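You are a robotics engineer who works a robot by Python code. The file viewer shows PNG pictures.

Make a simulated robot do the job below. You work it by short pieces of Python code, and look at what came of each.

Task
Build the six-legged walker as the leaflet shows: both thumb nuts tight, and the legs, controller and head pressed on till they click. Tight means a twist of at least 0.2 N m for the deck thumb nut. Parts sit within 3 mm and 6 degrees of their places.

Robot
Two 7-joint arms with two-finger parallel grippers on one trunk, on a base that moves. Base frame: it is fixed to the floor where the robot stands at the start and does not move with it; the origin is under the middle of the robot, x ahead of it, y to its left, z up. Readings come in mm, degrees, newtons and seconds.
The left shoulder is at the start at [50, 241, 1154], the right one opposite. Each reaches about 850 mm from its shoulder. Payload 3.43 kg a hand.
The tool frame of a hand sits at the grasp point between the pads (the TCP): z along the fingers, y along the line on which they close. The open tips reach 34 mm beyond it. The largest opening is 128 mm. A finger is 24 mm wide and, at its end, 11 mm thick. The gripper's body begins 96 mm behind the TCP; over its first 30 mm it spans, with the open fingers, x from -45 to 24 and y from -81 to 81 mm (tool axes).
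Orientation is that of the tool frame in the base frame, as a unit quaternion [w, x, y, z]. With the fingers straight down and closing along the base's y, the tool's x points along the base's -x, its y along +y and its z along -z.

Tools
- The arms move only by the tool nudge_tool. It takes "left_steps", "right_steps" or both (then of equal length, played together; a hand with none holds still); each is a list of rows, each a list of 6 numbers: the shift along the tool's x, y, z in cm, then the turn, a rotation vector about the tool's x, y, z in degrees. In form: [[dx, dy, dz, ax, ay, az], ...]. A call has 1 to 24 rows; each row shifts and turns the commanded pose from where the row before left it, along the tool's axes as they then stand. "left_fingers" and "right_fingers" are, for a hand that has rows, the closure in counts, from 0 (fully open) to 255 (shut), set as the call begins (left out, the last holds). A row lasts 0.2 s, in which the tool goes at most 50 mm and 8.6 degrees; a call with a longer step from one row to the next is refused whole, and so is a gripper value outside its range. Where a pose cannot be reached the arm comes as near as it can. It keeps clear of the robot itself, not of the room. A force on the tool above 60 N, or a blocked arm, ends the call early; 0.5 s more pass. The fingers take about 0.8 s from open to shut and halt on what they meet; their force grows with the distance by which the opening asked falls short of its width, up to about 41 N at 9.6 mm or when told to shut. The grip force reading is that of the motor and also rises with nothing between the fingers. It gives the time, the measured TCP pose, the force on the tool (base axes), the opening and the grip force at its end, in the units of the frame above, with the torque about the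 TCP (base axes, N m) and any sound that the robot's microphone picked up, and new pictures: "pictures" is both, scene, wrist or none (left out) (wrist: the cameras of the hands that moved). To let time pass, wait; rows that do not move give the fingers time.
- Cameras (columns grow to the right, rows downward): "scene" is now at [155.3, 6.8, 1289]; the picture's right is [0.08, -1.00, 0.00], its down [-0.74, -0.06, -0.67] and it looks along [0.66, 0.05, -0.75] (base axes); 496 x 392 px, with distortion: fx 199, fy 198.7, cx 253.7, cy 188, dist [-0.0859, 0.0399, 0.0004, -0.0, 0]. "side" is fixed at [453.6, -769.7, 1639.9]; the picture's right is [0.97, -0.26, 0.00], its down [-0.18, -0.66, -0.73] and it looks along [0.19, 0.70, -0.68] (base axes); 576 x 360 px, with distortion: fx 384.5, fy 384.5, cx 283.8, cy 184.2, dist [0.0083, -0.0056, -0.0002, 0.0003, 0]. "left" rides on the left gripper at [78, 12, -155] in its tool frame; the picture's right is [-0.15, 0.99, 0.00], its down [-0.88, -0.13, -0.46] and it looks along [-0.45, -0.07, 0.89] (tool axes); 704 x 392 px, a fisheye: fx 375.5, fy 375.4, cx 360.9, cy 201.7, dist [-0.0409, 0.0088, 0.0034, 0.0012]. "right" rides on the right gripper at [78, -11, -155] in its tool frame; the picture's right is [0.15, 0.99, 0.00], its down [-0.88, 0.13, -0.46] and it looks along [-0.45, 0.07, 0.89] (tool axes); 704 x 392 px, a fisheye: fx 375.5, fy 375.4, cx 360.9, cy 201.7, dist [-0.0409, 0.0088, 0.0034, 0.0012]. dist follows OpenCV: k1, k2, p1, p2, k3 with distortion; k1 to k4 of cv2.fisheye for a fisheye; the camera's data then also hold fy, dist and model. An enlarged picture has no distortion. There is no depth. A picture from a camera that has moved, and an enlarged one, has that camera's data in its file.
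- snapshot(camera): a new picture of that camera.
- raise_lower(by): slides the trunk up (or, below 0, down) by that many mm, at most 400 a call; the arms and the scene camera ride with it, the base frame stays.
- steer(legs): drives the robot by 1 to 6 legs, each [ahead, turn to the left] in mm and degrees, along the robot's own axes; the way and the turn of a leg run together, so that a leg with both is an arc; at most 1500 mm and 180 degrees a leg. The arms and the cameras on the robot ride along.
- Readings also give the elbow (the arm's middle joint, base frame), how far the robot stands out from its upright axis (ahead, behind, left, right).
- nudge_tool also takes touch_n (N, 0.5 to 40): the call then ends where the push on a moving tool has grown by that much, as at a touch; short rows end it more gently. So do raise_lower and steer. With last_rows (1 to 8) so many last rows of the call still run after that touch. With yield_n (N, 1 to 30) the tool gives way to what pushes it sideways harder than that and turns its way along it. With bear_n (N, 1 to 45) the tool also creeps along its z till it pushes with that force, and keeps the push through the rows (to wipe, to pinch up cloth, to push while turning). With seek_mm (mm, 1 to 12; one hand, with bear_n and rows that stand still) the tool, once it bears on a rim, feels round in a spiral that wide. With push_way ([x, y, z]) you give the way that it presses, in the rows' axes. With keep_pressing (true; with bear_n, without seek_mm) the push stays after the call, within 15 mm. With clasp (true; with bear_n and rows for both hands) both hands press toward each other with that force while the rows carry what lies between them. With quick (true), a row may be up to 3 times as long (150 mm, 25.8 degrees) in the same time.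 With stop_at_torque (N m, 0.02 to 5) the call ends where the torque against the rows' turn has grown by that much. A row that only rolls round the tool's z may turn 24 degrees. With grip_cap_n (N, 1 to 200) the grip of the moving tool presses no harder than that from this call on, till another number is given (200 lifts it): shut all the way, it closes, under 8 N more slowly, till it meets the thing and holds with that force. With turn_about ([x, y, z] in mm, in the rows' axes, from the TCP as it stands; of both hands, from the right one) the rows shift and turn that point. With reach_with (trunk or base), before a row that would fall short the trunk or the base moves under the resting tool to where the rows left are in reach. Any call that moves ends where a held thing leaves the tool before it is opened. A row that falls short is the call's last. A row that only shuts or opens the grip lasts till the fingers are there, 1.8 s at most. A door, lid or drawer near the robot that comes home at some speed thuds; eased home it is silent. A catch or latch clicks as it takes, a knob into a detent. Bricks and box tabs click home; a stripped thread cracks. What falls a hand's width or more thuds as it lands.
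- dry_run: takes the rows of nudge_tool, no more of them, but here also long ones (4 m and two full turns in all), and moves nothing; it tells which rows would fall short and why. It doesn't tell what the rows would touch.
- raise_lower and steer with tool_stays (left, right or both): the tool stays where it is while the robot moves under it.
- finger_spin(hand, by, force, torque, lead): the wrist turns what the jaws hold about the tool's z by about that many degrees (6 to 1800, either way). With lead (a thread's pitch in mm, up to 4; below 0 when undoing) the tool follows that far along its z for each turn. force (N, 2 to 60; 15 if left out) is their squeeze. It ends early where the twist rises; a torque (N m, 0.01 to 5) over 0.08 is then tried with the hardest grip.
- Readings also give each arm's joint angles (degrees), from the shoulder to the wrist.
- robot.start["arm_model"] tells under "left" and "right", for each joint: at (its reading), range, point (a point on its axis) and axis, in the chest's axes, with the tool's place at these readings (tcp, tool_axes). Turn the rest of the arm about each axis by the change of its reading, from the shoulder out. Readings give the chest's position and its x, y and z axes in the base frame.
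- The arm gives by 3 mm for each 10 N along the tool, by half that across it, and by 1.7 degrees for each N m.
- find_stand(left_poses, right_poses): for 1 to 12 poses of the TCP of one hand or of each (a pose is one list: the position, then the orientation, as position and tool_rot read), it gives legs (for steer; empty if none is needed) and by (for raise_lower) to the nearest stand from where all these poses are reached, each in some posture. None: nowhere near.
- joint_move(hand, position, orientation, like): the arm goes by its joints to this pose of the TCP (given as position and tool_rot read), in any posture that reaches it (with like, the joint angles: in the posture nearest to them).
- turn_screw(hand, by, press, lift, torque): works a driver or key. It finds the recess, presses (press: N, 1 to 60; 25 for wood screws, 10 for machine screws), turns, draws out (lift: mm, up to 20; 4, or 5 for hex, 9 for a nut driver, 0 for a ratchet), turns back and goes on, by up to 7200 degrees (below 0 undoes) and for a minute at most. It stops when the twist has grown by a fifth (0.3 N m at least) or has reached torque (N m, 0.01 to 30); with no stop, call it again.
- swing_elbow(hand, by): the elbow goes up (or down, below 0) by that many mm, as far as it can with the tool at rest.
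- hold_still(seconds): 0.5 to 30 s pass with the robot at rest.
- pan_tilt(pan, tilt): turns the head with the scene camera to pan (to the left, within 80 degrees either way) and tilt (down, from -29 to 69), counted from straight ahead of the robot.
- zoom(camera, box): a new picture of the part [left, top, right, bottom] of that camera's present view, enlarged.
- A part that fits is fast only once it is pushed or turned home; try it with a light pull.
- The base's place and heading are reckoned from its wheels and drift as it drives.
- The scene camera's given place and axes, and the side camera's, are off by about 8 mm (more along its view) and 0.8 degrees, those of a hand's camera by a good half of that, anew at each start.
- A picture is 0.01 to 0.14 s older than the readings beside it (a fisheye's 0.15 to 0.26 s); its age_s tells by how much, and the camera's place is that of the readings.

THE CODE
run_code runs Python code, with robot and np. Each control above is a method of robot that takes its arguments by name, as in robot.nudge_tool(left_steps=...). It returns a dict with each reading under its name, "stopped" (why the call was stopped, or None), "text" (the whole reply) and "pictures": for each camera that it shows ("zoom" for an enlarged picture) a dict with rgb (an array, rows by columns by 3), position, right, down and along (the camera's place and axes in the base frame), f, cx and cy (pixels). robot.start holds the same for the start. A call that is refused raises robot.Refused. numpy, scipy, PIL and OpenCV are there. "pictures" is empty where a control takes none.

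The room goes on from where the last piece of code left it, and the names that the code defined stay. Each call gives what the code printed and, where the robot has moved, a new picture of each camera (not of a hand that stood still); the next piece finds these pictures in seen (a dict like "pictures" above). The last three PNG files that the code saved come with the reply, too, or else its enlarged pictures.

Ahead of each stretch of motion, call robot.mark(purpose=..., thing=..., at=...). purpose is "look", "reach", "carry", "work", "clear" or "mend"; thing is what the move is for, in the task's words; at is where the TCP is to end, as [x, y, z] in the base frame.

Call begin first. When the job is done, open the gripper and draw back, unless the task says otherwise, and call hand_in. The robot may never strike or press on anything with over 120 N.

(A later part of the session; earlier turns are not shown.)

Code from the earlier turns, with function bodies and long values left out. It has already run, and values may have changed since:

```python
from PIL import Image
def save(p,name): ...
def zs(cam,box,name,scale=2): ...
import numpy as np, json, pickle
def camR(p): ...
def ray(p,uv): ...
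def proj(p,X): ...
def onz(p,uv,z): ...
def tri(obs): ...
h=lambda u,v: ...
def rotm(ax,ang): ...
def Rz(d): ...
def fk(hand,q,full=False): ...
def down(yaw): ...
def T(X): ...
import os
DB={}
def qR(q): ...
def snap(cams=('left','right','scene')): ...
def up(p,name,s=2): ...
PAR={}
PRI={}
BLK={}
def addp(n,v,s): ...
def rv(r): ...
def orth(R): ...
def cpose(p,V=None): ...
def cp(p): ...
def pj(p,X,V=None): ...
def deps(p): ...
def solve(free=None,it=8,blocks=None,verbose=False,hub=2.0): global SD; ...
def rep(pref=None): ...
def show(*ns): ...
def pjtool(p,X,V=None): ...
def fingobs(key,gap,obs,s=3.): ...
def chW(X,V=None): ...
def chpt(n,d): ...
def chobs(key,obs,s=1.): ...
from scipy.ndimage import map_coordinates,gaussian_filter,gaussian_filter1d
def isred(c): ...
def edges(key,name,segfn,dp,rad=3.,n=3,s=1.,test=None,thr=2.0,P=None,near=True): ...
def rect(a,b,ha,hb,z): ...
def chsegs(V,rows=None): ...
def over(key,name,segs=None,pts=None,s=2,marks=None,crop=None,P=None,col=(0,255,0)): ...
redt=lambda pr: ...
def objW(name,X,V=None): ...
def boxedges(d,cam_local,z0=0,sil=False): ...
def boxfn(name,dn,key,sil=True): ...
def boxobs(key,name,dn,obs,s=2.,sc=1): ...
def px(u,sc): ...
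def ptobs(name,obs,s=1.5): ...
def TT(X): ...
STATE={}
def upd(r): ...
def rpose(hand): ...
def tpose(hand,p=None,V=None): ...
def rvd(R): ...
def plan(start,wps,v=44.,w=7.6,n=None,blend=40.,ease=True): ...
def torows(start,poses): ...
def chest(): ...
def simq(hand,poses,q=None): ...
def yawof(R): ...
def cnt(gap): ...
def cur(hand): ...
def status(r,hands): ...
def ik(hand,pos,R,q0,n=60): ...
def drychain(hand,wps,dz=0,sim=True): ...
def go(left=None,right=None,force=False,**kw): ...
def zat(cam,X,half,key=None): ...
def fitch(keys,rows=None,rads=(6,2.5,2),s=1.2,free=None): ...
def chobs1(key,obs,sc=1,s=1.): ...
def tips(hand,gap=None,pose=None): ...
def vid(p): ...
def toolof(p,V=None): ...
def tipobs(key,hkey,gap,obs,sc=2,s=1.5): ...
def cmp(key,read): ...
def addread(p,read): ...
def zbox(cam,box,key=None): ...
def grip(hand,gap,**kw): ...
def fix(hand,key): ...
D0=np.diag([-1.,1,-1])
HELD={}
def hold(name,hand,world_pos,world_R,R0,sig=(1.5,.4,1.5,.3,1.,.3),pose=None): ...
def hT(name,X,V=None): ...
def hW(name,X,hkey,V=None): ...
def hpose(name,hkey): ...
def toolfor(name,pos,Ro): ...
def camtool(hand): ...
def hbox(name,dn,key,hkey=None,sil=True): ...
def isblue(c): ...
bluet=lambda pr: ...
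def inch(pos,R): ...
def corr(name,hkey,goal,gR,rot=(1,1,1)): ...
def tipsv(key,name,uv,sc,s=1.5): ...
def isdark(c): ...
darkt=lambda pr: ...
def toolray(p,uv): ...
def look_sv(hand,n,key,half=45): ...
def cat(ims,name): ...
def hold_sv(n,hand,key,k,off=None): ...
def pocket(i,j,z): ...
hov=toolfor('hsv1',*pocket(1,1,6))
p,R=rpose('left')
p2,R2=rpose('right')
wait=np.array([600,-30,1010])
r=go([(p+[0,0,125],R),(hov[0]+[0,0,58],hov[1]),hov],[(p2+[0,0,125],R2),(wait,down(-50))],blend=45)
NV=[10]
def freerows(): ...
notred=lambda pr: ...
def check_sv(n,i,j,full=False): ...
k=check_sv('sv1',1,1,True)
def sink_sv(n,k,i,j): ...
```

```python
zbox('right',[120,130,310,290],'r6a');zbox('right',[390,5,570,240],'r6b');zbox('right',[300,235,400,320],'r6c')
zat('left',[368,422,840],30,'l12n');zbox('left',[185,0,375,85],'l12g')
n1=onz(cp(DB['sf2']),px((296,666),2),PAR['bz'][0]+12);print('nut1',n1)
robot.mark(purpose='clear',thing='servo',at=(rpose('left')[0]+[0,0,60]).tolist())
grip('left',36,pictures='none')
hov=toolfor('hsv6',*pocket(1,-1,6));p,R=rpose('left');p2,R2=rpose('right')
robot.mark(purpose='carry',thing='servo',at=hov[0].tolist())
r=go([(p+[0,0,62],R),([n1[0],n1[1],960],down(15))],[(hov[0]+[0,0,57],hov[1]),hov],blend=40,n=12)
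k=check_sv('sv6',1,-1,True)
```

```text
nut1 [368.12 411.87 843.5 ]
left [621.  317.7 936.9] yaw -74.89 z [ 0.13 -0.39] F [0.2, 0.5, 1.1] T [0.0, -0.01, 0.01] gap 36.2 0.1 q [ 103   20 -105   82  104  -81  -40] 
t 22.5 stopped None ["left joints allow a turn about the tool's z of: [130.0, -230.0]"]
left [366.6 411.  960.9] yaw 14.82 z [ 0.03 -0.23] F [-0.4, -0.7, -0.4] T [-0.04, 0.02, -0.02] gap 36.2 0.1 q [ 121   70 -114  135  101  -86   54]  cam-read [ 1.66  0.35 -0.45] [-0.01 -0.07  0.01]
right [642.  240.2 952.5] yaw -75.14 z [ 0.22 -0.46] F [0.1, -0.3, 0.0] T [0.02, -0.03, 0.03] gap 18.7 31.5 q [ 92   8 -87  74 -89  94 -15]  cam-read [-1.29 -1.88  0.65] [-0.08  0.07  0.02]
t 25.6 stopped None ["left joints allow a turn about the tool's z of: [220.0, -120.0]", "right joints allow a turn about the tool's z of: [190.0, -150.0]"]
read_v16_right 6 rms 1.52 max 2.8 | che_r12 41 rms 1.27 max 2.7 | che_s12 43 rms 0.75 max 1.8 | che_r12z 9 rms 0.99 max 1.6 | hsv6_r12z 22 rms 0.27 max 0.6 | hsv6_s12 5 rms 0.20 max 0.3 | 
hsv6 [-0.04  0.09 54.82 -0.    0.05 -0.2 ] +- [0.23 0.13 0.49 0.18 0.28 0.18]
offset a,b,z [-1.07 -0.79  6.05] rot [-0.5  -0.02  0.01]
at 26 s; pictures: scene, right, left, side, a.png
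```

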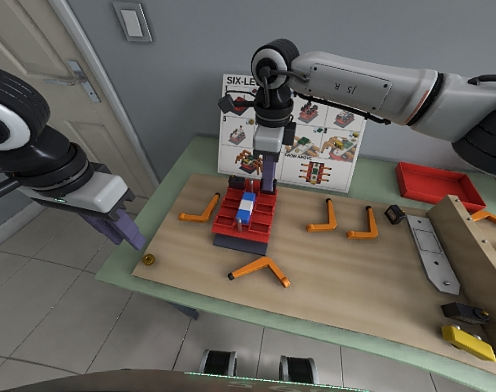

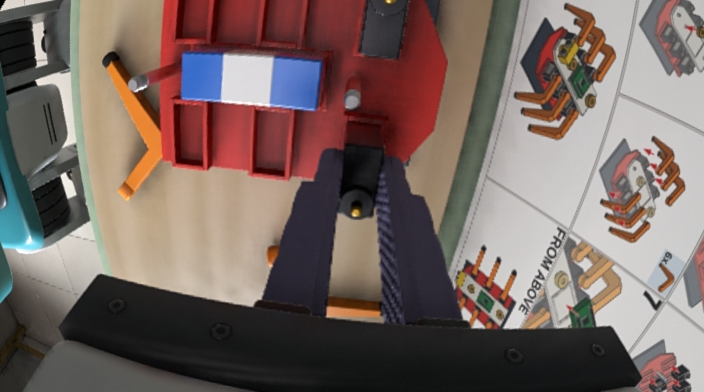

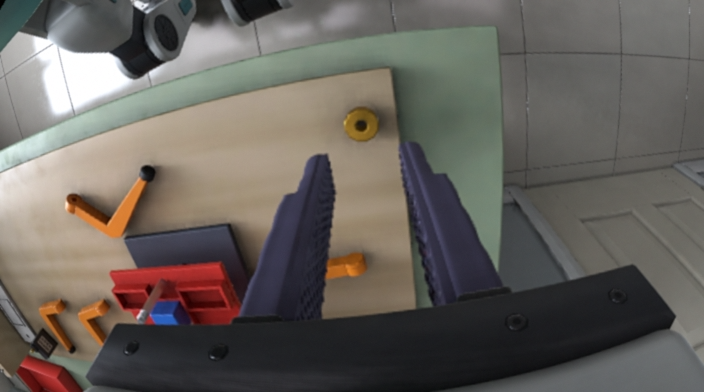

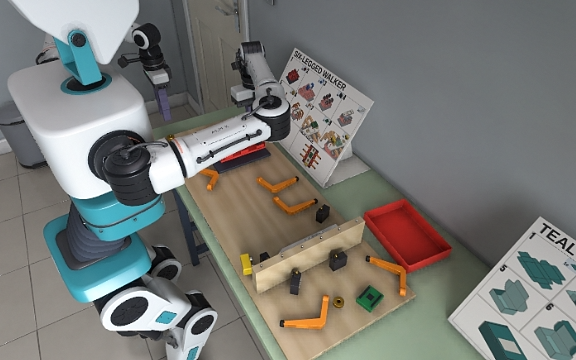

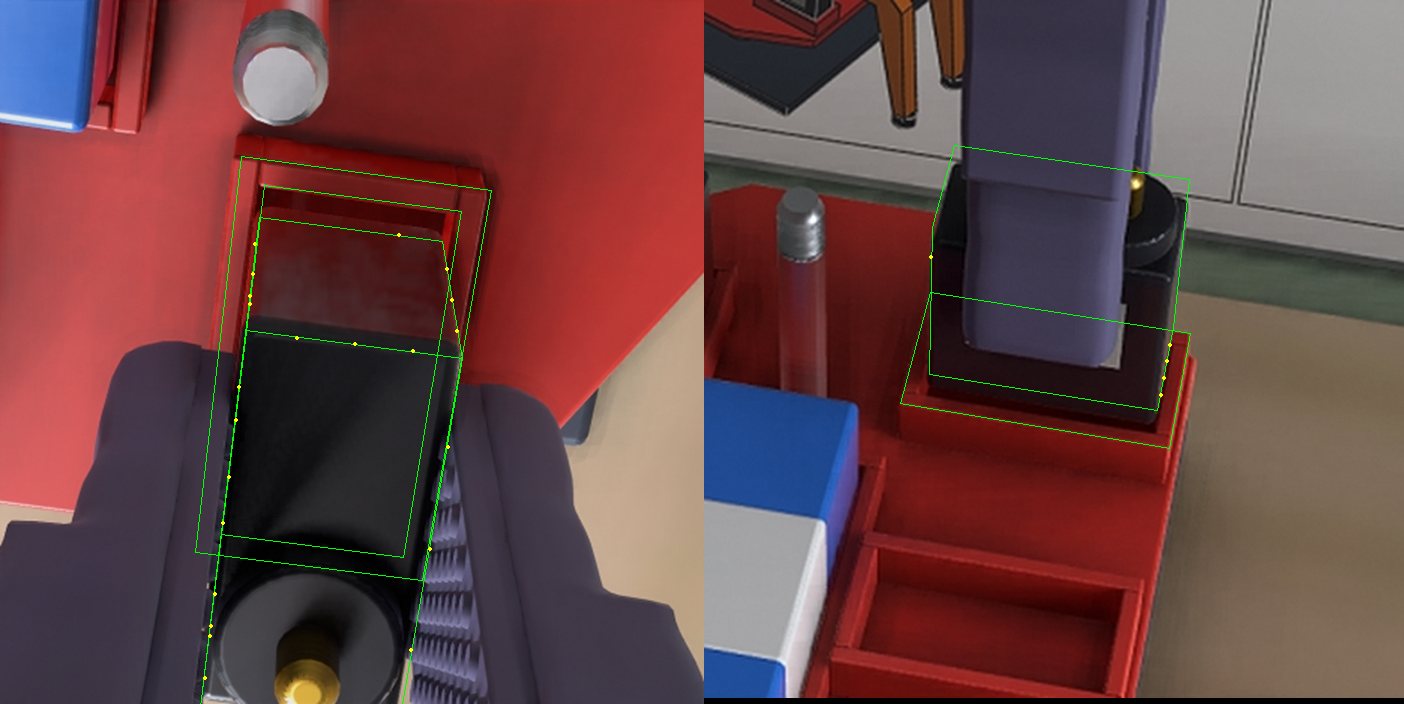

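```python
for kk in list(BLK):
    if kk.startswith(('hsv6','che_r12','che_s12')): BLK.pop(kk)
def hobs(key,name,dn,obs,sc=1,hkey=None,s=2.):
    p=DB[key];uv=px([o[1] for o in obs],sc);G=np.array([o[0] for o in obs],float);hand=HELD[name][0]
    if hkey is None: BLK[name+'pt_'+key]=(lambda V:((pjtool(p,hT(name,G*(V[dn][:3]*[.5,.5,1]),V),V)-uv)/s).ravel(),['cam_'+hand,'mt_'+hand,name,dn])
    else: BLK[name+'pt_'+key]=(lambda V:((pj(p,hW(name,G*(V[dn][:3]*[.5,.5,1]),hkey,V),V)-uv)/s).ravel(),deps(p)+deps(DB[hkey])+['mt_'+hand,name,dn])
PRI['hsv6']=(PRI['hsv6'][0],np.array([2,.3,2,.25,1,.25]))
hobs('r12z','hsv6','svd',[((-1,-1,0),(257,206)),((-1,1,0),(444,229)),((-1,-1,1),(248,316)),((-1,1,1),(462,342))],s=3)
hobs('s12','hsv6','svd',[((-1,-1,0),(325,387)),((1,-1,0),(551,425)),((-1,1,1),(347,165)),((1,1,1),(584,199))],sc=1.8,hkey='r12',s=1.2)
fr=[DB['r12']['_v'],DB['s12']['_v'],'hsv6'];solve(fr);rep(['hsv6','read_v16']);show(*fr);cmp('r12',rpose('right'))
a=over('r12',None,chsegs(PAR),s=2,pts=chW([chpt(('s',1),PAR['chd']),chpt(('s',-1),PAR['chd'])]),crop=(0,0,1408,800));a.save('a.png')
```

```text
read_v16_right 6 rms 0.72 max 1.5 | hsv6pt_r12z 8 rms 0.66 max 1.3 | hsv6pt_s12 8 rms 0.79 max 1.2 | 
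v16_right [ 0.88 -0.54  0.36  0.04  0.08  0.05] +- [0.45 0.41 0.42 0.07 0.07 0.07]
v17_scene [-0.09 -0.14 -0.    0.05 -0.03 -0.  ] +- [0.28 0.29 0.3  0.05 0.05 0.06]
hsv6 [ 0.1   0.02 58.6  -0.01  0.04 -0.05] +- [0.31 0.17 0.86 0.21 0.33 0.22]
r12 [641.56 239.44 952.45] true-read [-0.44 -0.76 -0.05] [-0.    0.    0.02]  true-cam [ 0.86  0.82 -0.63] [ 0.07 -0.07 -0.01]
at 26 s; pictures: a.png
```

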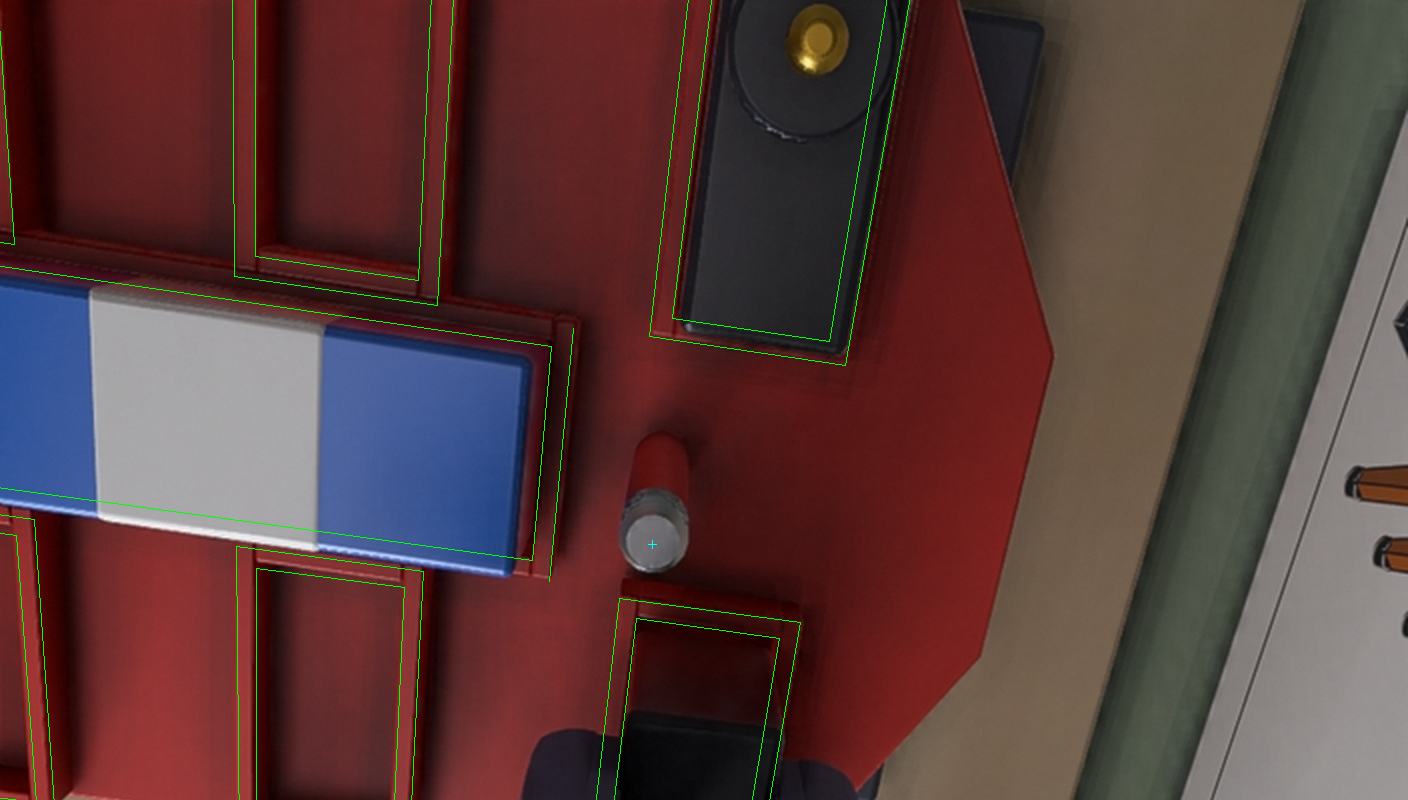

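```python
chobs1('r12',[(('s',1),(653,541)),(('p',0,-1,-1,1),(236,543)),(('p',0,-1,1,1),(420,568)),(('p',0,1,-1,-1),(232,272)),(('p',0,1,1,-1),(437,300))],sc=2,s=1.)
solve(fr)
fitch(['r12','s12'],rows=[(-1,-1),(0,-1),(1,-1),(0,1),(-1,1)],rads=(2.5,2),free=fr)
edges('r12z','che',lambda V:chsegs(V,[(1,-1)]),['ch','chd'],rad=3,s=2,test=redt);solve()
rep(['hsv6','read_v16','che_r12','che_s12','chpt_r12']);show(*fr,'ch')
def report(n,k,i,j):
    o,Ro=hpose('h'+n,k);g,G=pocket(i,j,0);C=Rz(PAR['ch'][3]);print('offset a,b,z',C.T@(o-g),'rot',C.T@rvd(Ro@G.T))
report('sv6','r12',1,-1)
a=over('r12z',None,np.r_[hbox('hsv6','svd','r12z','r12',False)(PAR),chsegs(PAR,[(1,-1)])],s=1)
b=over('s12',None,np.r_[hbox('hsv6','svd','s12','r12',True)(PAR),chsegs(PAR,[(1,-1)])[:4]],s=1.8,crop=(100,0,800,700));cat([a,b],'a.png')
snap(('side',));p=zbox('side',[230,200,430,360],'d12');cat([Image.fromarray(DB['sideR']['rgb']),Image.fromarray(p['rgb'])],'b.png')
```

```text
read_v16_right 6 rms 1.39 max 2.4 | hsv6pt_r12z 8 rms 0.64 max 1.1 | hsv6pt_s12 8 rms 0.74 max 1.4 | chpt_r12 10 rms 0.68 max 1.2 | che_r12 44 rms 0.56 max 1.2 | che_s12 34 rms 0.62 max 1.6 | che_r12z 10 rms 0.58 max 0.8 | 
v16_right [ 0.5  -0.23  0.73  0.03  0.14 -0.1 ] +- [0.45 0.45 0.43 0.07 0.07 0.06]
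v17_scene [-0.02 -0.04  0.05  0.01  0.01  0.02] +- [0.27 0.27 0.29 0.04 0.04 0.06]
hsv6 [ 0.14 -0.01 58.65 -0.01  0.19 -0.04] +- [0.28 0.18 0.6  0.21 0.33 0.23]
ch [578.21 264.61 892.38  15.02] +- [0.22 0.2  0.46 0.05]
offset a,b,z [-0.12 -0.65  1.18] rot [-0.33 -0.09  0.06]
at 26 s; pictures: a.png, b.png
```

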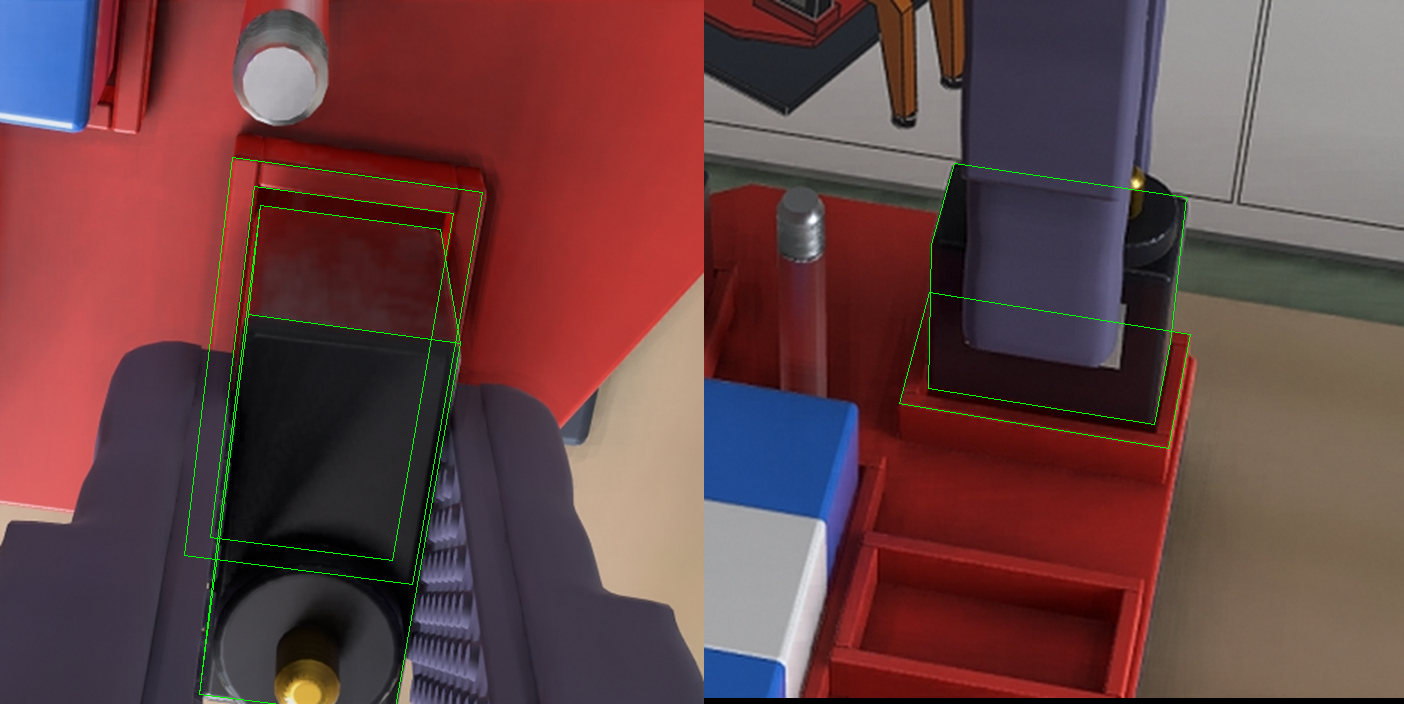

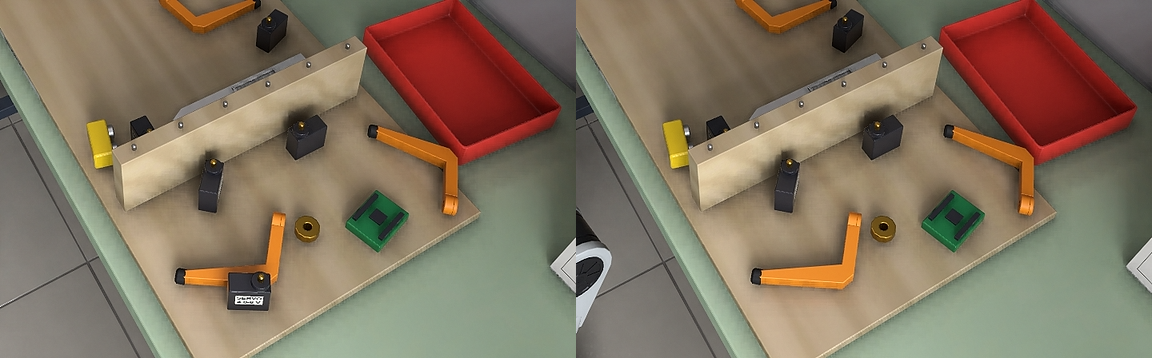

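```python
def sink_sv(n,k,i,j):
    hn='h'+n;hand=HELD[hn][0];o,_=hpose(hn,k);z0=rpose(hand)[0][2];h0=o[2]-PAR['ch'][2];zz=min(h0,3)
    p1,R1=corr(hn,k,*pocket(i,j,zz),rot=(.5,.5,1))
    robot.mark(purpose='carry',thing='servo',at=(p1-[0,0,10+zz]).tolist())
    st=cur(hand);ps=plan(st,[(p1,R1)],n=2,ease=False)+plan((p1,R1),[(p1-[0,0,13.5+zz],R1)],n=4,ease=False)
    r=robot.nudge_tool(**{hand+'_steps':torows(st,ps)},touch_n=5,pictures='wrist');upd(r);status(r,[hand])
    print('bottom at',h0-(z0-rpose(hand)[0][2]),'(floor -10)')
def status(r,hands):
    for hd in hands:
        p,R=rpose(hd)
        print(hd,p,'yaw %.2f'%yawof(R),'z',np.round(np.degrees(R[:2,2]),2),'F',STATE[hd+'_ft_force'],'T',STATE[hd+'_wrist_torque'],'gap',STATE[hd+'_finger_gap'],STATE[hd+'_gripper_force'],'q',np.round(STATE[hd+'_joint angles']).astype(int))
    ex=[l for l in r['text'].split('\n') if not l.startswith(('left_','right_','trunk','robot x','stands','chest','head pan','clock','stopped in','left joints','right joints'))]
    print('t',r.get('clock'),'stopped',r['stopped'],ex)
sink_sv('sv6','r12',1,-1)
```

```text
right [642.6 237.9 941.8] yaw -75.05 z [-0.09  0.07] F [-0.3, 0.7, 0.8] T [-0.03, -0.03, 0.04] gap 18.7 31.3 q [ 91   8 -88  74 -89  93 -15]
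t 27.6 stopped stopped in row 6 (right hand): the force on the tool changed by as much as was asked; the commanded pose now lies on the row's line, as far along as the tool got []
bottom at -9.524857184510665 (floor -10)
at 28 s; pictures: scene, right, side
```

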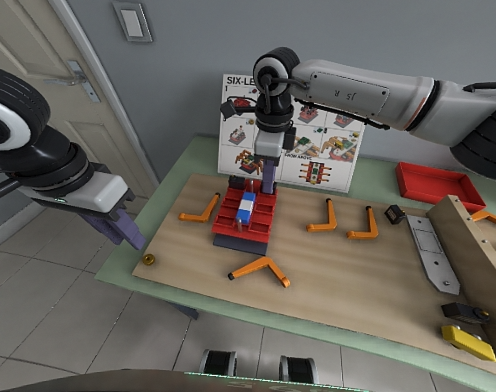

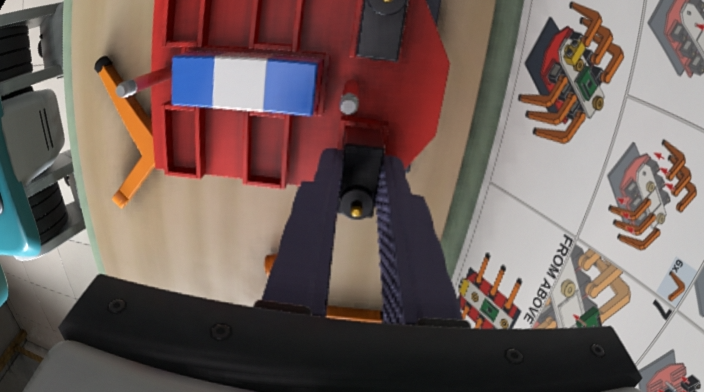

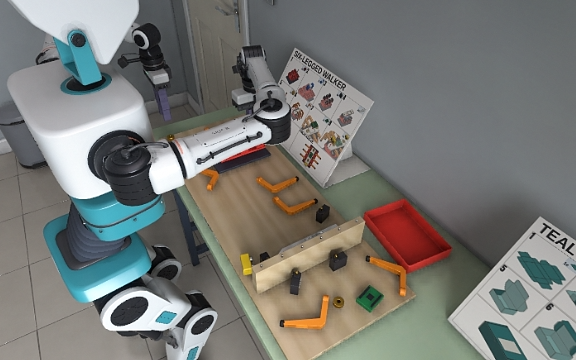

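```python
robot.mark(purpose='clear',thing='servo',at=(rpose('right')[0]+[0,0,50]).tolist())
grip('right',30,pictures='none')
s=PAR['sv4'];Y=down(s[2]-180);g4=objW('sv4',[-7,0,50])[0];p,R=rpose('right')
robot.mark(purpose='reach',thing='servo',at=g4.tolist())
r=go(right=[(p+[0,0,55],R),([g4[0],g4[1],992],Y),([g4[0],g4[1],966],Y)],rg=28,blend=30)
def look_sv(hand,n,key,half=45):
    c=PAR[n];zat(hand,[c[0],c[1],PAR['bz'][0]+25],half,key)
    for rad in(7,4,3):
        edges(key,n+'e',boxfn(n,'svd',key),[n,'svd','bz'],rad=rad,s=1.5,thr=1.2);solve([DB[key]['_v'],n])
    t,R=toolof(DB[key]);c=PAR[n];print(n,'in tool',R.T@([c[0],c[1],PAR['bz'][0]]-t),'yaw diff',(c[2]-yawof(R)+45)%90-45);rep([n+'e_'+key])
    return over(key,None,boxfn(n,'svd',key,False)(PAR),s=1,marks=n+'e',pts=objW(n,[PAR['svt'][0],0,PAR['svt'][1]]))
look_sv('right','sv4','r13').save('a.png')
```

```text
right [642.5 237.9 941.8] yaw -75.05 z [-0.09  0.07] F [-0.4, -0.8, 0.3] T [-0.02, 0.01, -0.01] gap 29.9 0.0 q [ 91   8 -88  74 -89  93 -15]
t 28.6 stopped None []
right [ 617.1 -284.8  965.9] yaw -118.15 z [ 0.06 -0.1 ] F [-1.2, -1.2, 0.1] T [-0.01, 0.01, -0.01] gap 27.8 0.1 q [ 94 107 -84 125 -85  99 -20]
t 32.1 stopped None []
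sv4 in tool [  7.52  -0.49 134.62] yaw diff 0.41162033505327145
sv4e_r13 18 rms 0.77 max 1.4 |
at 32 s; pictures: scene, right, side, a.png
```

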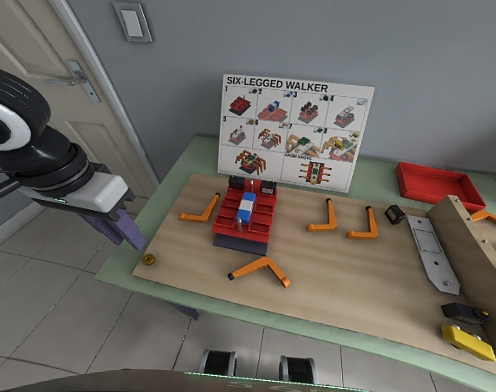

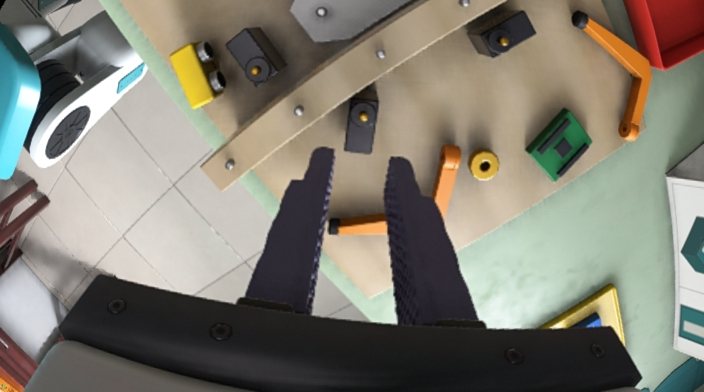

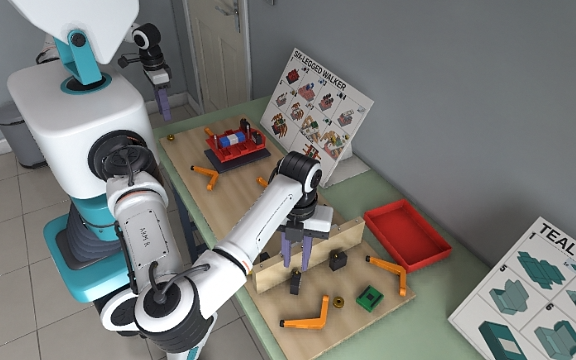

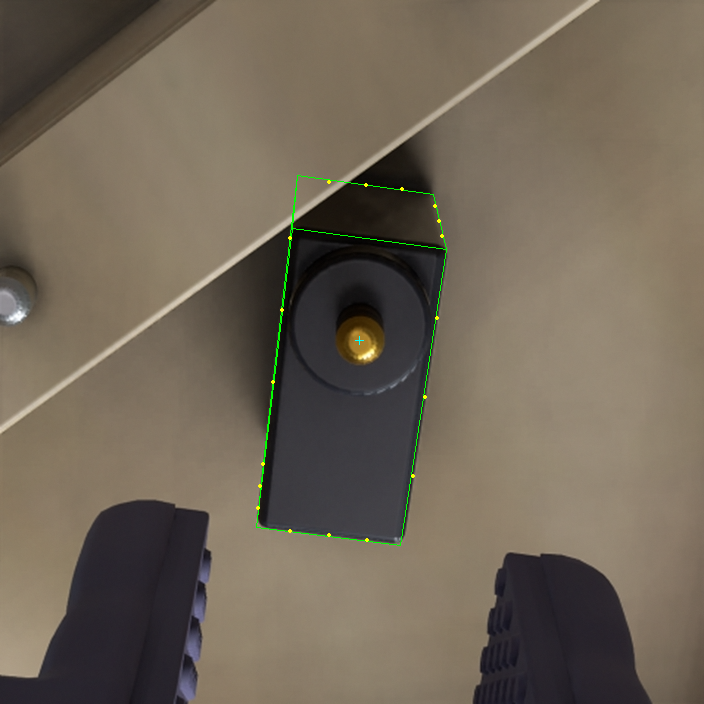

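```python
zbox('right',[160,15,300,125],'r13h');zbox('right',[425,95,605,200],'r13c');zbox('right',[555,0,665,150],'r13l');zbox('right',[320,130,480,245],'r13m');zbox('right',[455,0,550,70],'r13s');zbox('right',[280,0,400,55],'r13d')
def tomove(hand,key,pos,R):
    dp,dR=fix(hand,key);return np.array(pos)+dp,dR@R
s=PAR['sv4'];tg=tomove('right','r13',objW('sv4',[-7,0,50])[0],down(s[2]-180))
r=go(right=[tg],v=25)
look_sv('right','sv4','r14')
grip('right',0)
hold_sv('sv4','right','r14',180)
hov=toolfor('hsv4',*pocket(0,1,8));p,R=rpose('right');print(hov[0],yawof(hov[1]))
robot.mark(purpose='carry',thing='servo',at=hov[0].tolist())
r=go(right=[(p+[0,0,125],R),(hov[0]+[0,0,58],hov[1]),hov],blend=30)
```

```text
right [ 617.1 -285.5  880.1] yaw -117.58 z [-0.04 -0.16] F [-0.8, -0.3, 0.0] T [0.01, 0.01, 0.0] gap 27.8 0.0 q [ 86 107 -95 125 -94  82 -20]
t 33.6 stopped None []
sv4 in tool [ 6.27  1.74 48.53] yaw diff -0.03506383226843468
sv4e_r14 9 rms 0.71 max 1.2 | 
right [ 617.1 -285.6  880.2] yaw -117.58 z [-0.04 -0.16] F [0.1, -0.6, -0.3] T [0.0, -0.03, -0.02] gap 18.8 41.2 q [ 86 107 -95 125 -94  82 -20]
t 34.4 stopped None []
sv4 [ 6.27  0.   48.53  0.    0.21  0.  ]
[569.18 298.27 948.93] -74.97861849381263
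right [570.2 298.1 952.9] yaw -75.05 z [0.21 0.27] F [0.3, 0.7, -1.1] T [0.0, 0.0, -0.01] gap 18.8 41.2 q [ 93  -4 -87  71 -88  93  -6]
t 38.8 stopped None []
at 39 s; pictures: scene, right, side, 127_zoom.png, 128_zoom.png, 131_zoom.png
```

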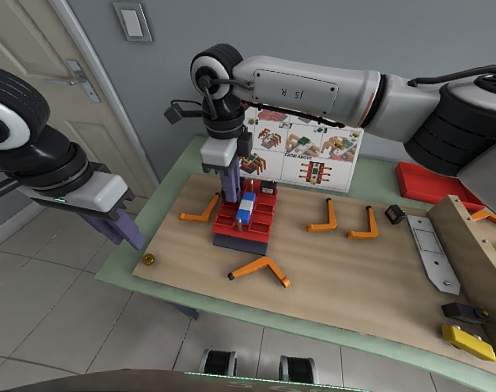

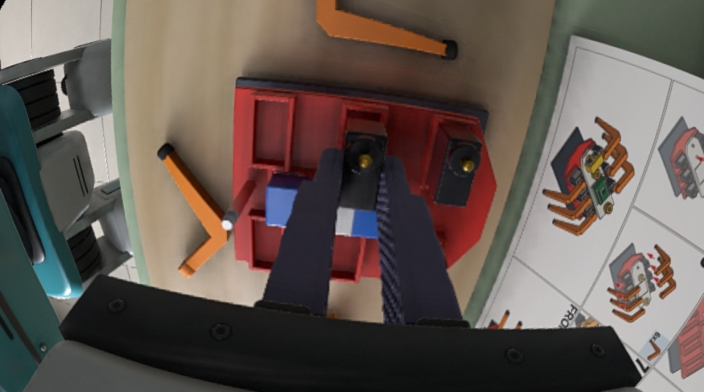

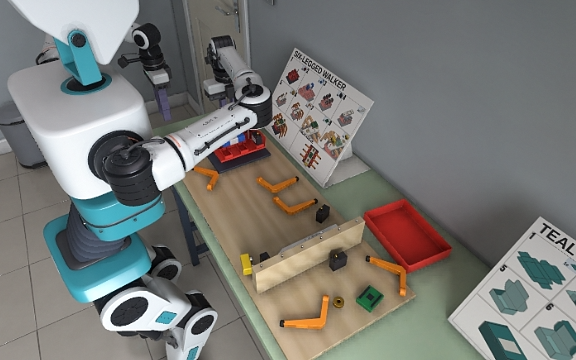

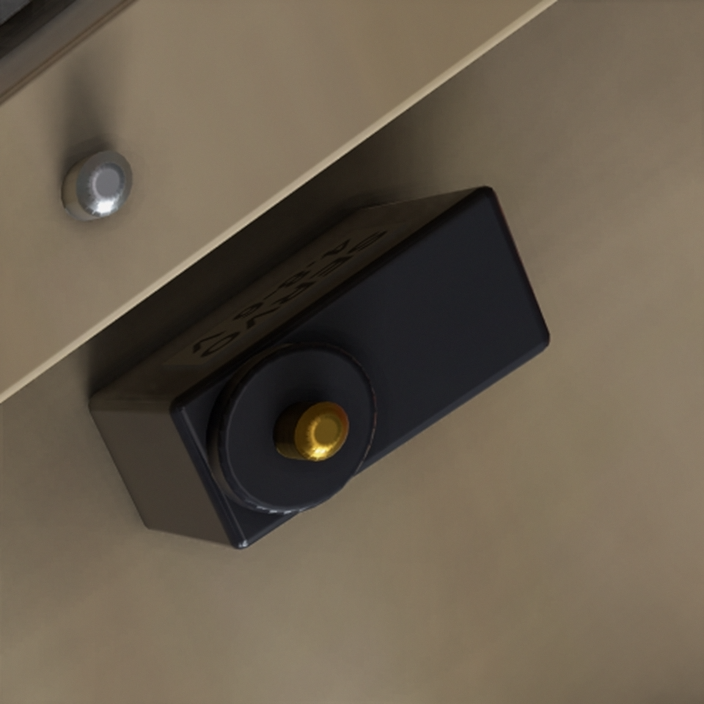

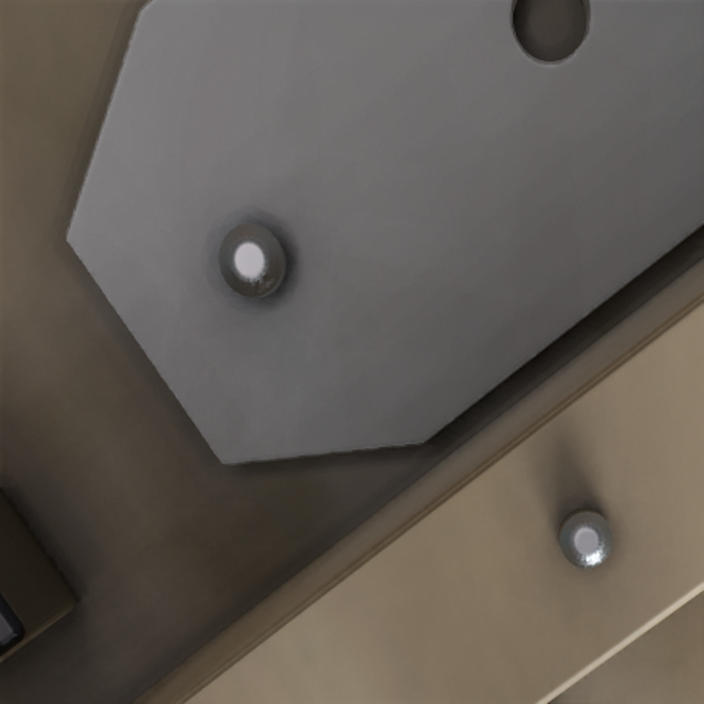

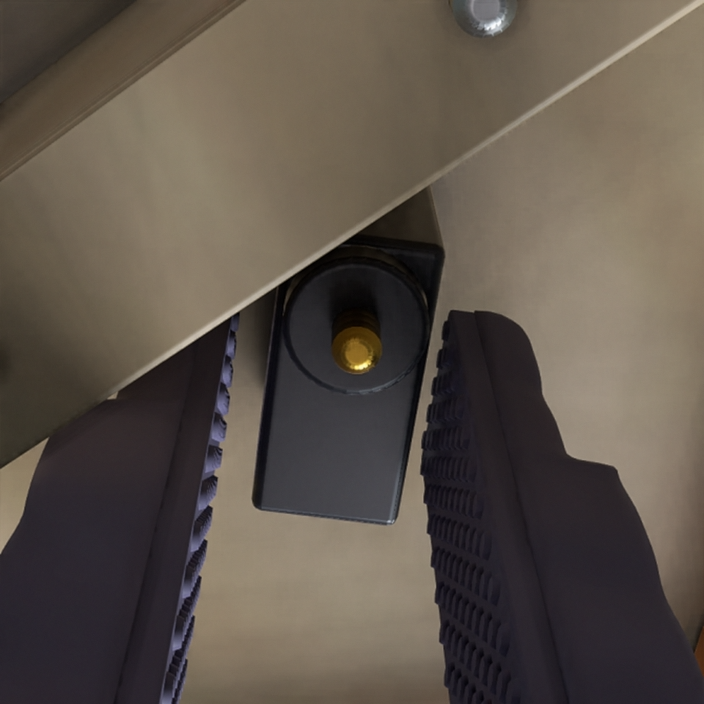

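```python
import itertools
def gimg(p):
    if '_gx' not in p:
        L=np.log(gaussian_filter(p['rgb'].astype(float),(1.,1.,0))+25);p['_gy'],p['_gx']=np.gradient(L,axis=(0,1))
    return p['_gx'],p['_gy']
def score(key,segs,P=None,cap=.06,mask=None):
    p=DB[key];gx,gy=gimg(p);U=(P or pj)(p,np.array(segs).reshape(-1,3)).reshape(-1,2,2);t=U[:,1]-U[:,0];L=np.linalg.norm(t,axis=1)+1e-9;t/=L[:,None]
    pts=U[:,None,0]+(U[:,1]-U[:,0])[:,None]*np.linspace(.06,.94,16)[None,:,None];ij=np.round(pts).astype(int);H,W=gx.shape[:2]
    ok=(ij[...,0]>=0)&(ij[...,0]<W)&(ij[...,1]>=0)&(ij[...,1]<H);x=np.clip(ij[...,0],0,W-1);y=np.clip(ij[...,1],0,H-1)
    if mask is not None: ok&=mask[y,x]
    g=np.linalg.norm(-gx[y,x]*t[:,None,1:2]+gy[y,x]*t[:,None,0:1],axis=-1)
    return (np.minimum(g,cap)*ok*np.sqrt(L)[:,None]).sum()/np.sqrt(L).sum()/16/cap
def coarse(name,idx,grids,fn):
    v0=PAR[name].copy();best=(-1,None)
    for d in itertools.product(*grids):
        PAR[name][idx]=v0[idx]+d;s=fn()
        if s>best[0]:best=(s,d)
    PAR[name][idx]=v0[idx]+best[1];return best
from scipy.ndimage import binary_erosion
FILLED={(1,1),(1,-1)}
def freerows(): return [(i,j) for i in(-1,0,1) for j in(-1,1) if (i,j) not in FILLED]
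def lockch(k,rows,rng=2.0):
    v=deps(DB[k])[1];solve([v],blocks=['read_'+v]) if 'read_'+v in BLK else None
    m=binary_erosion(isred(gaussian_filter(DB[k]['rgb'].astype(float),(1,1,0))),iterations=3);S=chsegs(PAR,rows);g=np.arange(-rng,rng+.01,.25)
    return coarse(v,[0,1],[g,g],lambda:score(k,S,mask=m,cap=.04))
def check_sv(n,i,j,full=True):
    hn='h'+n;hand=HELD[hn][0];NV[0]+=5;k=hand[0]+str(NV[0]);kz=k+'z';ks='s'+str(NV[0]);snap(('scene',))
    t,R=rpose(hand);c=pocket(i,j,0)[0]
    zat(hand,t+R@[0,0,58],95,k);zat(hand,t+R@(PAR[hn][:3]+[3,0,-6]),38,kz);zat('scene',c+[0,0,5],60,ks)
    fr=[DB[k]['_v'],deps(DB[ks])[1],hn];rows=freerows()
    print(lockch(k,rows),lockch(ks,rows,1.))
    fitch([k,ks],rows=rows,rads=(2.5,2),free=fr)
    f1=hbox(hn,'svd',kz,sil=False);f2=hbox(hn,'svd',ks,k,sil=False)
    print(coarse(hn,[0,2],[np.arange(-2,2.1,.25),np.arange(-2,7,.5)],lambda:score(kz,f1(PAR),pjtool)+score(ks,f2(PAR))))
    m=PRI[hn][0].copy();m[[0,2]]=PAR[hn][[0,2]];PRI[hn]=(m,PRI[hn][1])
    for rad in(4,3):
        edges(kz,'che',lambda V:chsegs(V,[(i,j)]),['ch','chd'],rad=3,s=2,test=redt)
        edges(kz,hn,hbox(hn,'svd',kz,sil=False),[hn,'svd'],rad=rad,n=3,P=pjtool,s=2.5,thr=1.0)
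        edges(ks,hn,hbox(hn,'svd',ks,k),[hn,'svd','mt_'+hand]+deps(DB[k]),rad=2.5,n=4,s=1.2,thr=2.5)
        solve(fr)
    rep(['che_'+k,'che_'+ks,hn,'read_'+DB[k]['_v']]);show(hn);report(n,k,i,j)
    a=over(kz,None,np.r_[hbox(hn,'svd',kz,k,False)(PAR),chsegs(PAR,[(i,j)])],s=1,marks=hn)
    b=over(ks,None,np.r_[hbox(hn,'svd',ks,k,True)(PAR),chsegs(PAR,[(i,j)])[:4]],s=1.8,marks=hn,crop=(100,0,800,700));cat([a,b],'a.png')
    return k
NV[0]=15
k=check_sv('sv4',0,1)
```

```text
(np.float64(0.5517112069403675), (np.float64(-0.25), np.float64(1.25))) (np.float64(0.5008257008497057), (np.float64(-0.25), np.float64(0.0)))
(np.float64(1.5054563675565271), (np.float64(-0.5), np.float64(5.5)))
read_v20_right 6 rms 1.23 max 2.3 | che_r20 46 rms 0.48 max 0.9 | che_s20 38 rms 0.64 max 1.7 | che_r20z 10 rms 0.70 max 0.9 | hsv4_r20z 27 rms 0.55 max 1.2 | hsv4_s20 20 rms 1.21 max 2.1 | 
hsv4 [ 5.9   0.08 53.74  0.06  0.14 -0.21] +- [0.14 0.09 0.28 0.18 0.23 0.18]
offset a,b,z [ 0.93 -1.17  7.93] rot [ 0.25 -0.17  0.13]
at 39 s; pictures: a.png
```

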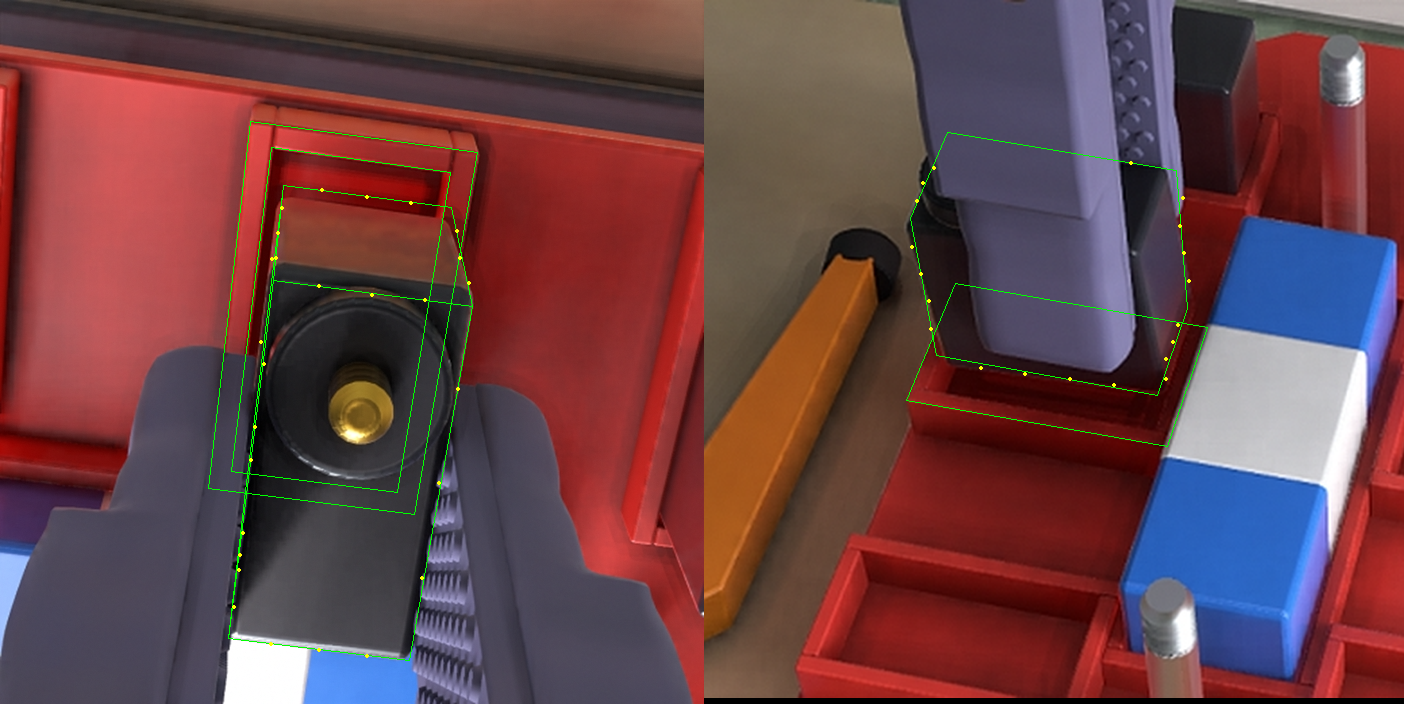

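```python
def raw(key,crop,s=3,gam=.7):
    im=Image.fromarray((255*(DB[key]['rgb']/255.)**gam).astype('uint8')).crop(crop);return im.resize((int(im.width*s),int(im.height*s)),Image.LANCZOS)
cat([raw('r20z',(230,100,500,350),2.6),raw('s20',(150,60,350,270),3.4)],'a.png')
```

```text
at 39 s; pictures: a.png
```

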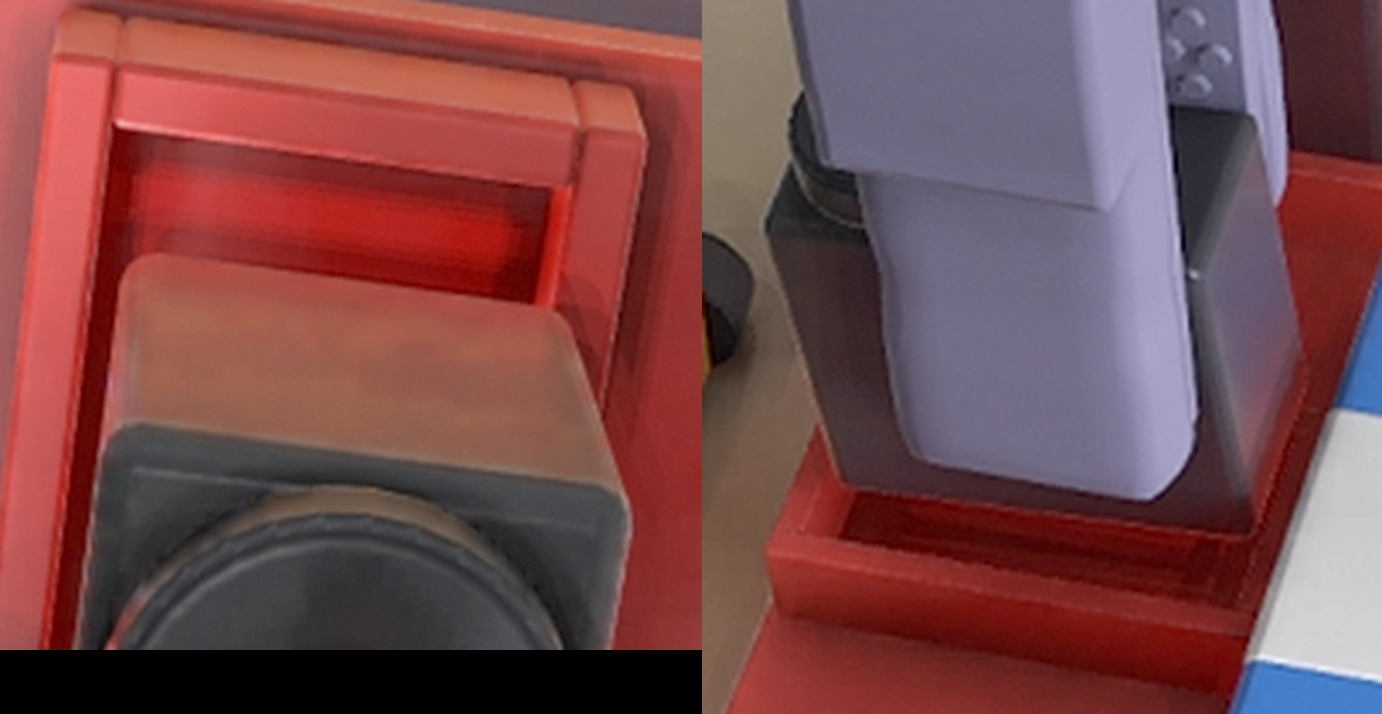

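```python
for kk in list(BLK):
    if kk.startswith('hsv4'): BLK.pop(kk)
PRI['hsv4']=(np.array([6.27,0,48.5,0,.21,0]),np.array([2,.3,2,.25,.7,.25]))
hobs('r20z','hsv4','svd',[((1,1,0),(278.8,195.8)),((1,-1,0),(447.7,219.2)),((1,1,1),(270.8,266.2)),((1,-1,1),(472.3,289.2)),((-1,1,1),(231,640)),((-1,-1,1),(408,660))],s=3)
hobs('s20','hsv4','svd',[((1,1,0),(190,202.4)),((-1,1,0),(312.4,217.9)),((1,1,1),(168.5,126.2)),((-1,1,1),(294.7,141.5)),((-1,-1,1),(312.9,93.2))],hkey='r20',s=1.2)
fr=[DB['r20']['_v'],DB['s20']['_v'],'hsv4'];solve(fr);rep(['hsv4','read_v20']);show('hsv4');report('sv4','r20',0,1)
def chroma(key):
    p=DB[key];q=dict(p);a=p['rgb'].astype(float);L=np.log(a+8);c=(L[...,0]-(L[...,1]+L[...,2])/2)*90;y=L.mean(-1)*25
    q['rgb']=np.clip(np.stack([c+60,y,(L[...,2]-L[...,1])*60+128],-1),0,255).astype('uint8')
    for x in('_g','_gx','_gy'): q.pop(x,None)
    g=gaussian_filter(q['rgb'].astype(float)/250,(1,1,0));q['_gy'],q['_gx']=np.gradient(g,axis=(0,1))
    DB[key+'C']=q;return key+'C'
a,b=chroma('r20z'),chroma('s20');v=PAR['hsv4'].copy();f1=hbox('hsv4','svd',a,sil=True);f2=hbox('hsv4','svd',b,'r20',sil=True)
print(coarse('hsv4',[0,2],[np.arange(-2,2.1,.25),np.arange(-3,7,.5)],lambda:score(a,f1(PAR),pjtool,cap=.08)+score(b,f2(PAR),cap=.08)));PAR['hsv4'][:]=v
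cat([over(a,None,f1(PAR),s=1,P=pjtool,col=(255,255,255)),over(b,None,f2(PAR),s=1.8,crop=(100,0,800,700),col=(255,255,255))],'a.png')
```

```text
read_v20_right 6 rms 1.15 max 1.7 | hsv4pt_r20z 12 rms 0.87 max 1.7 | hsv4pt_s20 10 rms 0.96 max 1.9 | 
hsv4 [ 4.66 -0.1  53.52 -0.07 -3.26 -0.21] +- [0.2  0.14 0.37 0.2  0.31 0.2 ]
offset a,b,z [ 0.7  -2.52  7.75] rot [-3.19 -0.29  0.14]
(np.float64(0.9238644333457021), (np.float64(0.0), np.float64(-0.5)))
at 39 s; pictures: a.png
```

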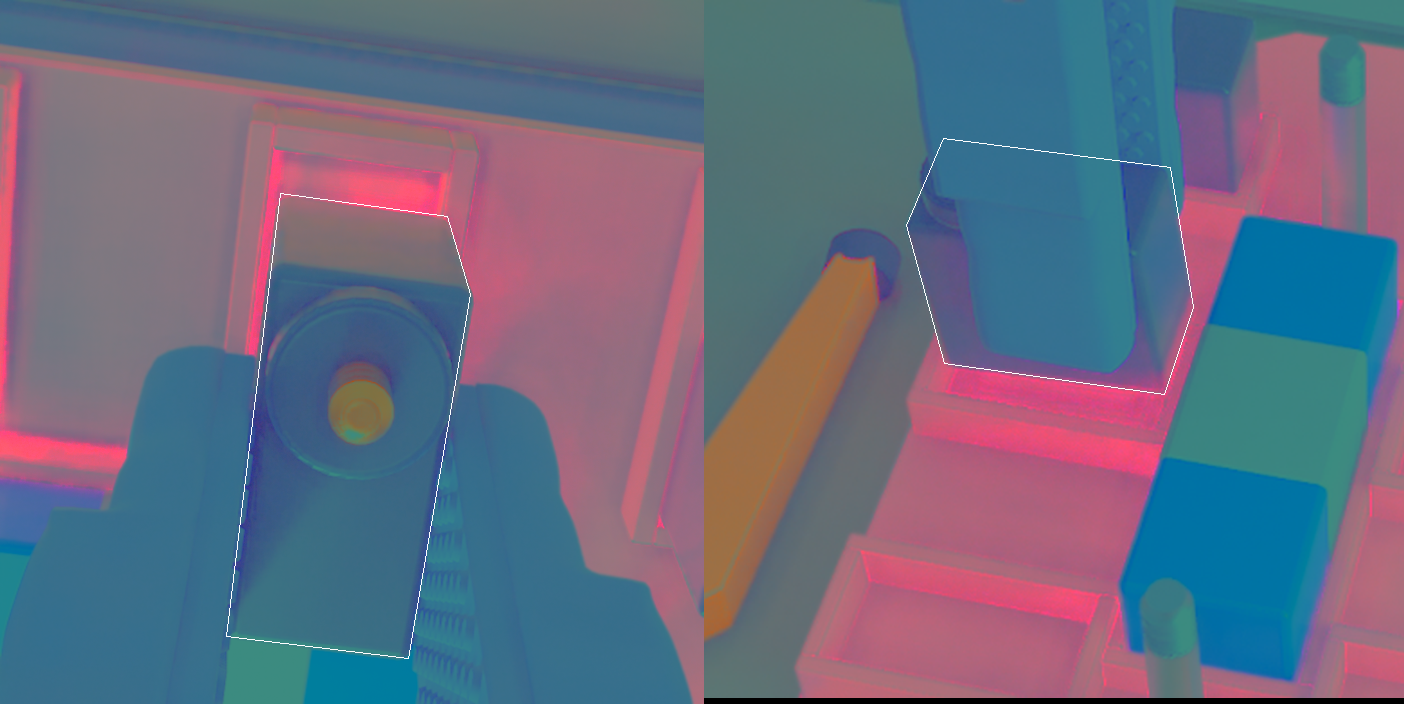

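```python
ims=[]
for kk in('r14','r20z'):
    ims.append(over(kk,None,hbox('hsv4','svd',kk,sil=False)(PAR),s=1,P=pjtool,pts=hT('hsv4',[PAR['svt'][0],0,PAR['svt'][1]])))
cat(ims,'a.png')
print(sorted(os.listdir('.'))[-40:])
```

```text
['.link', '.mark', '.new', '.shown', 'a.png', 'b.png', 'c.png', 'now.json', 'pics', 'printed.txt']
at 39 s; pictures: a.png
```

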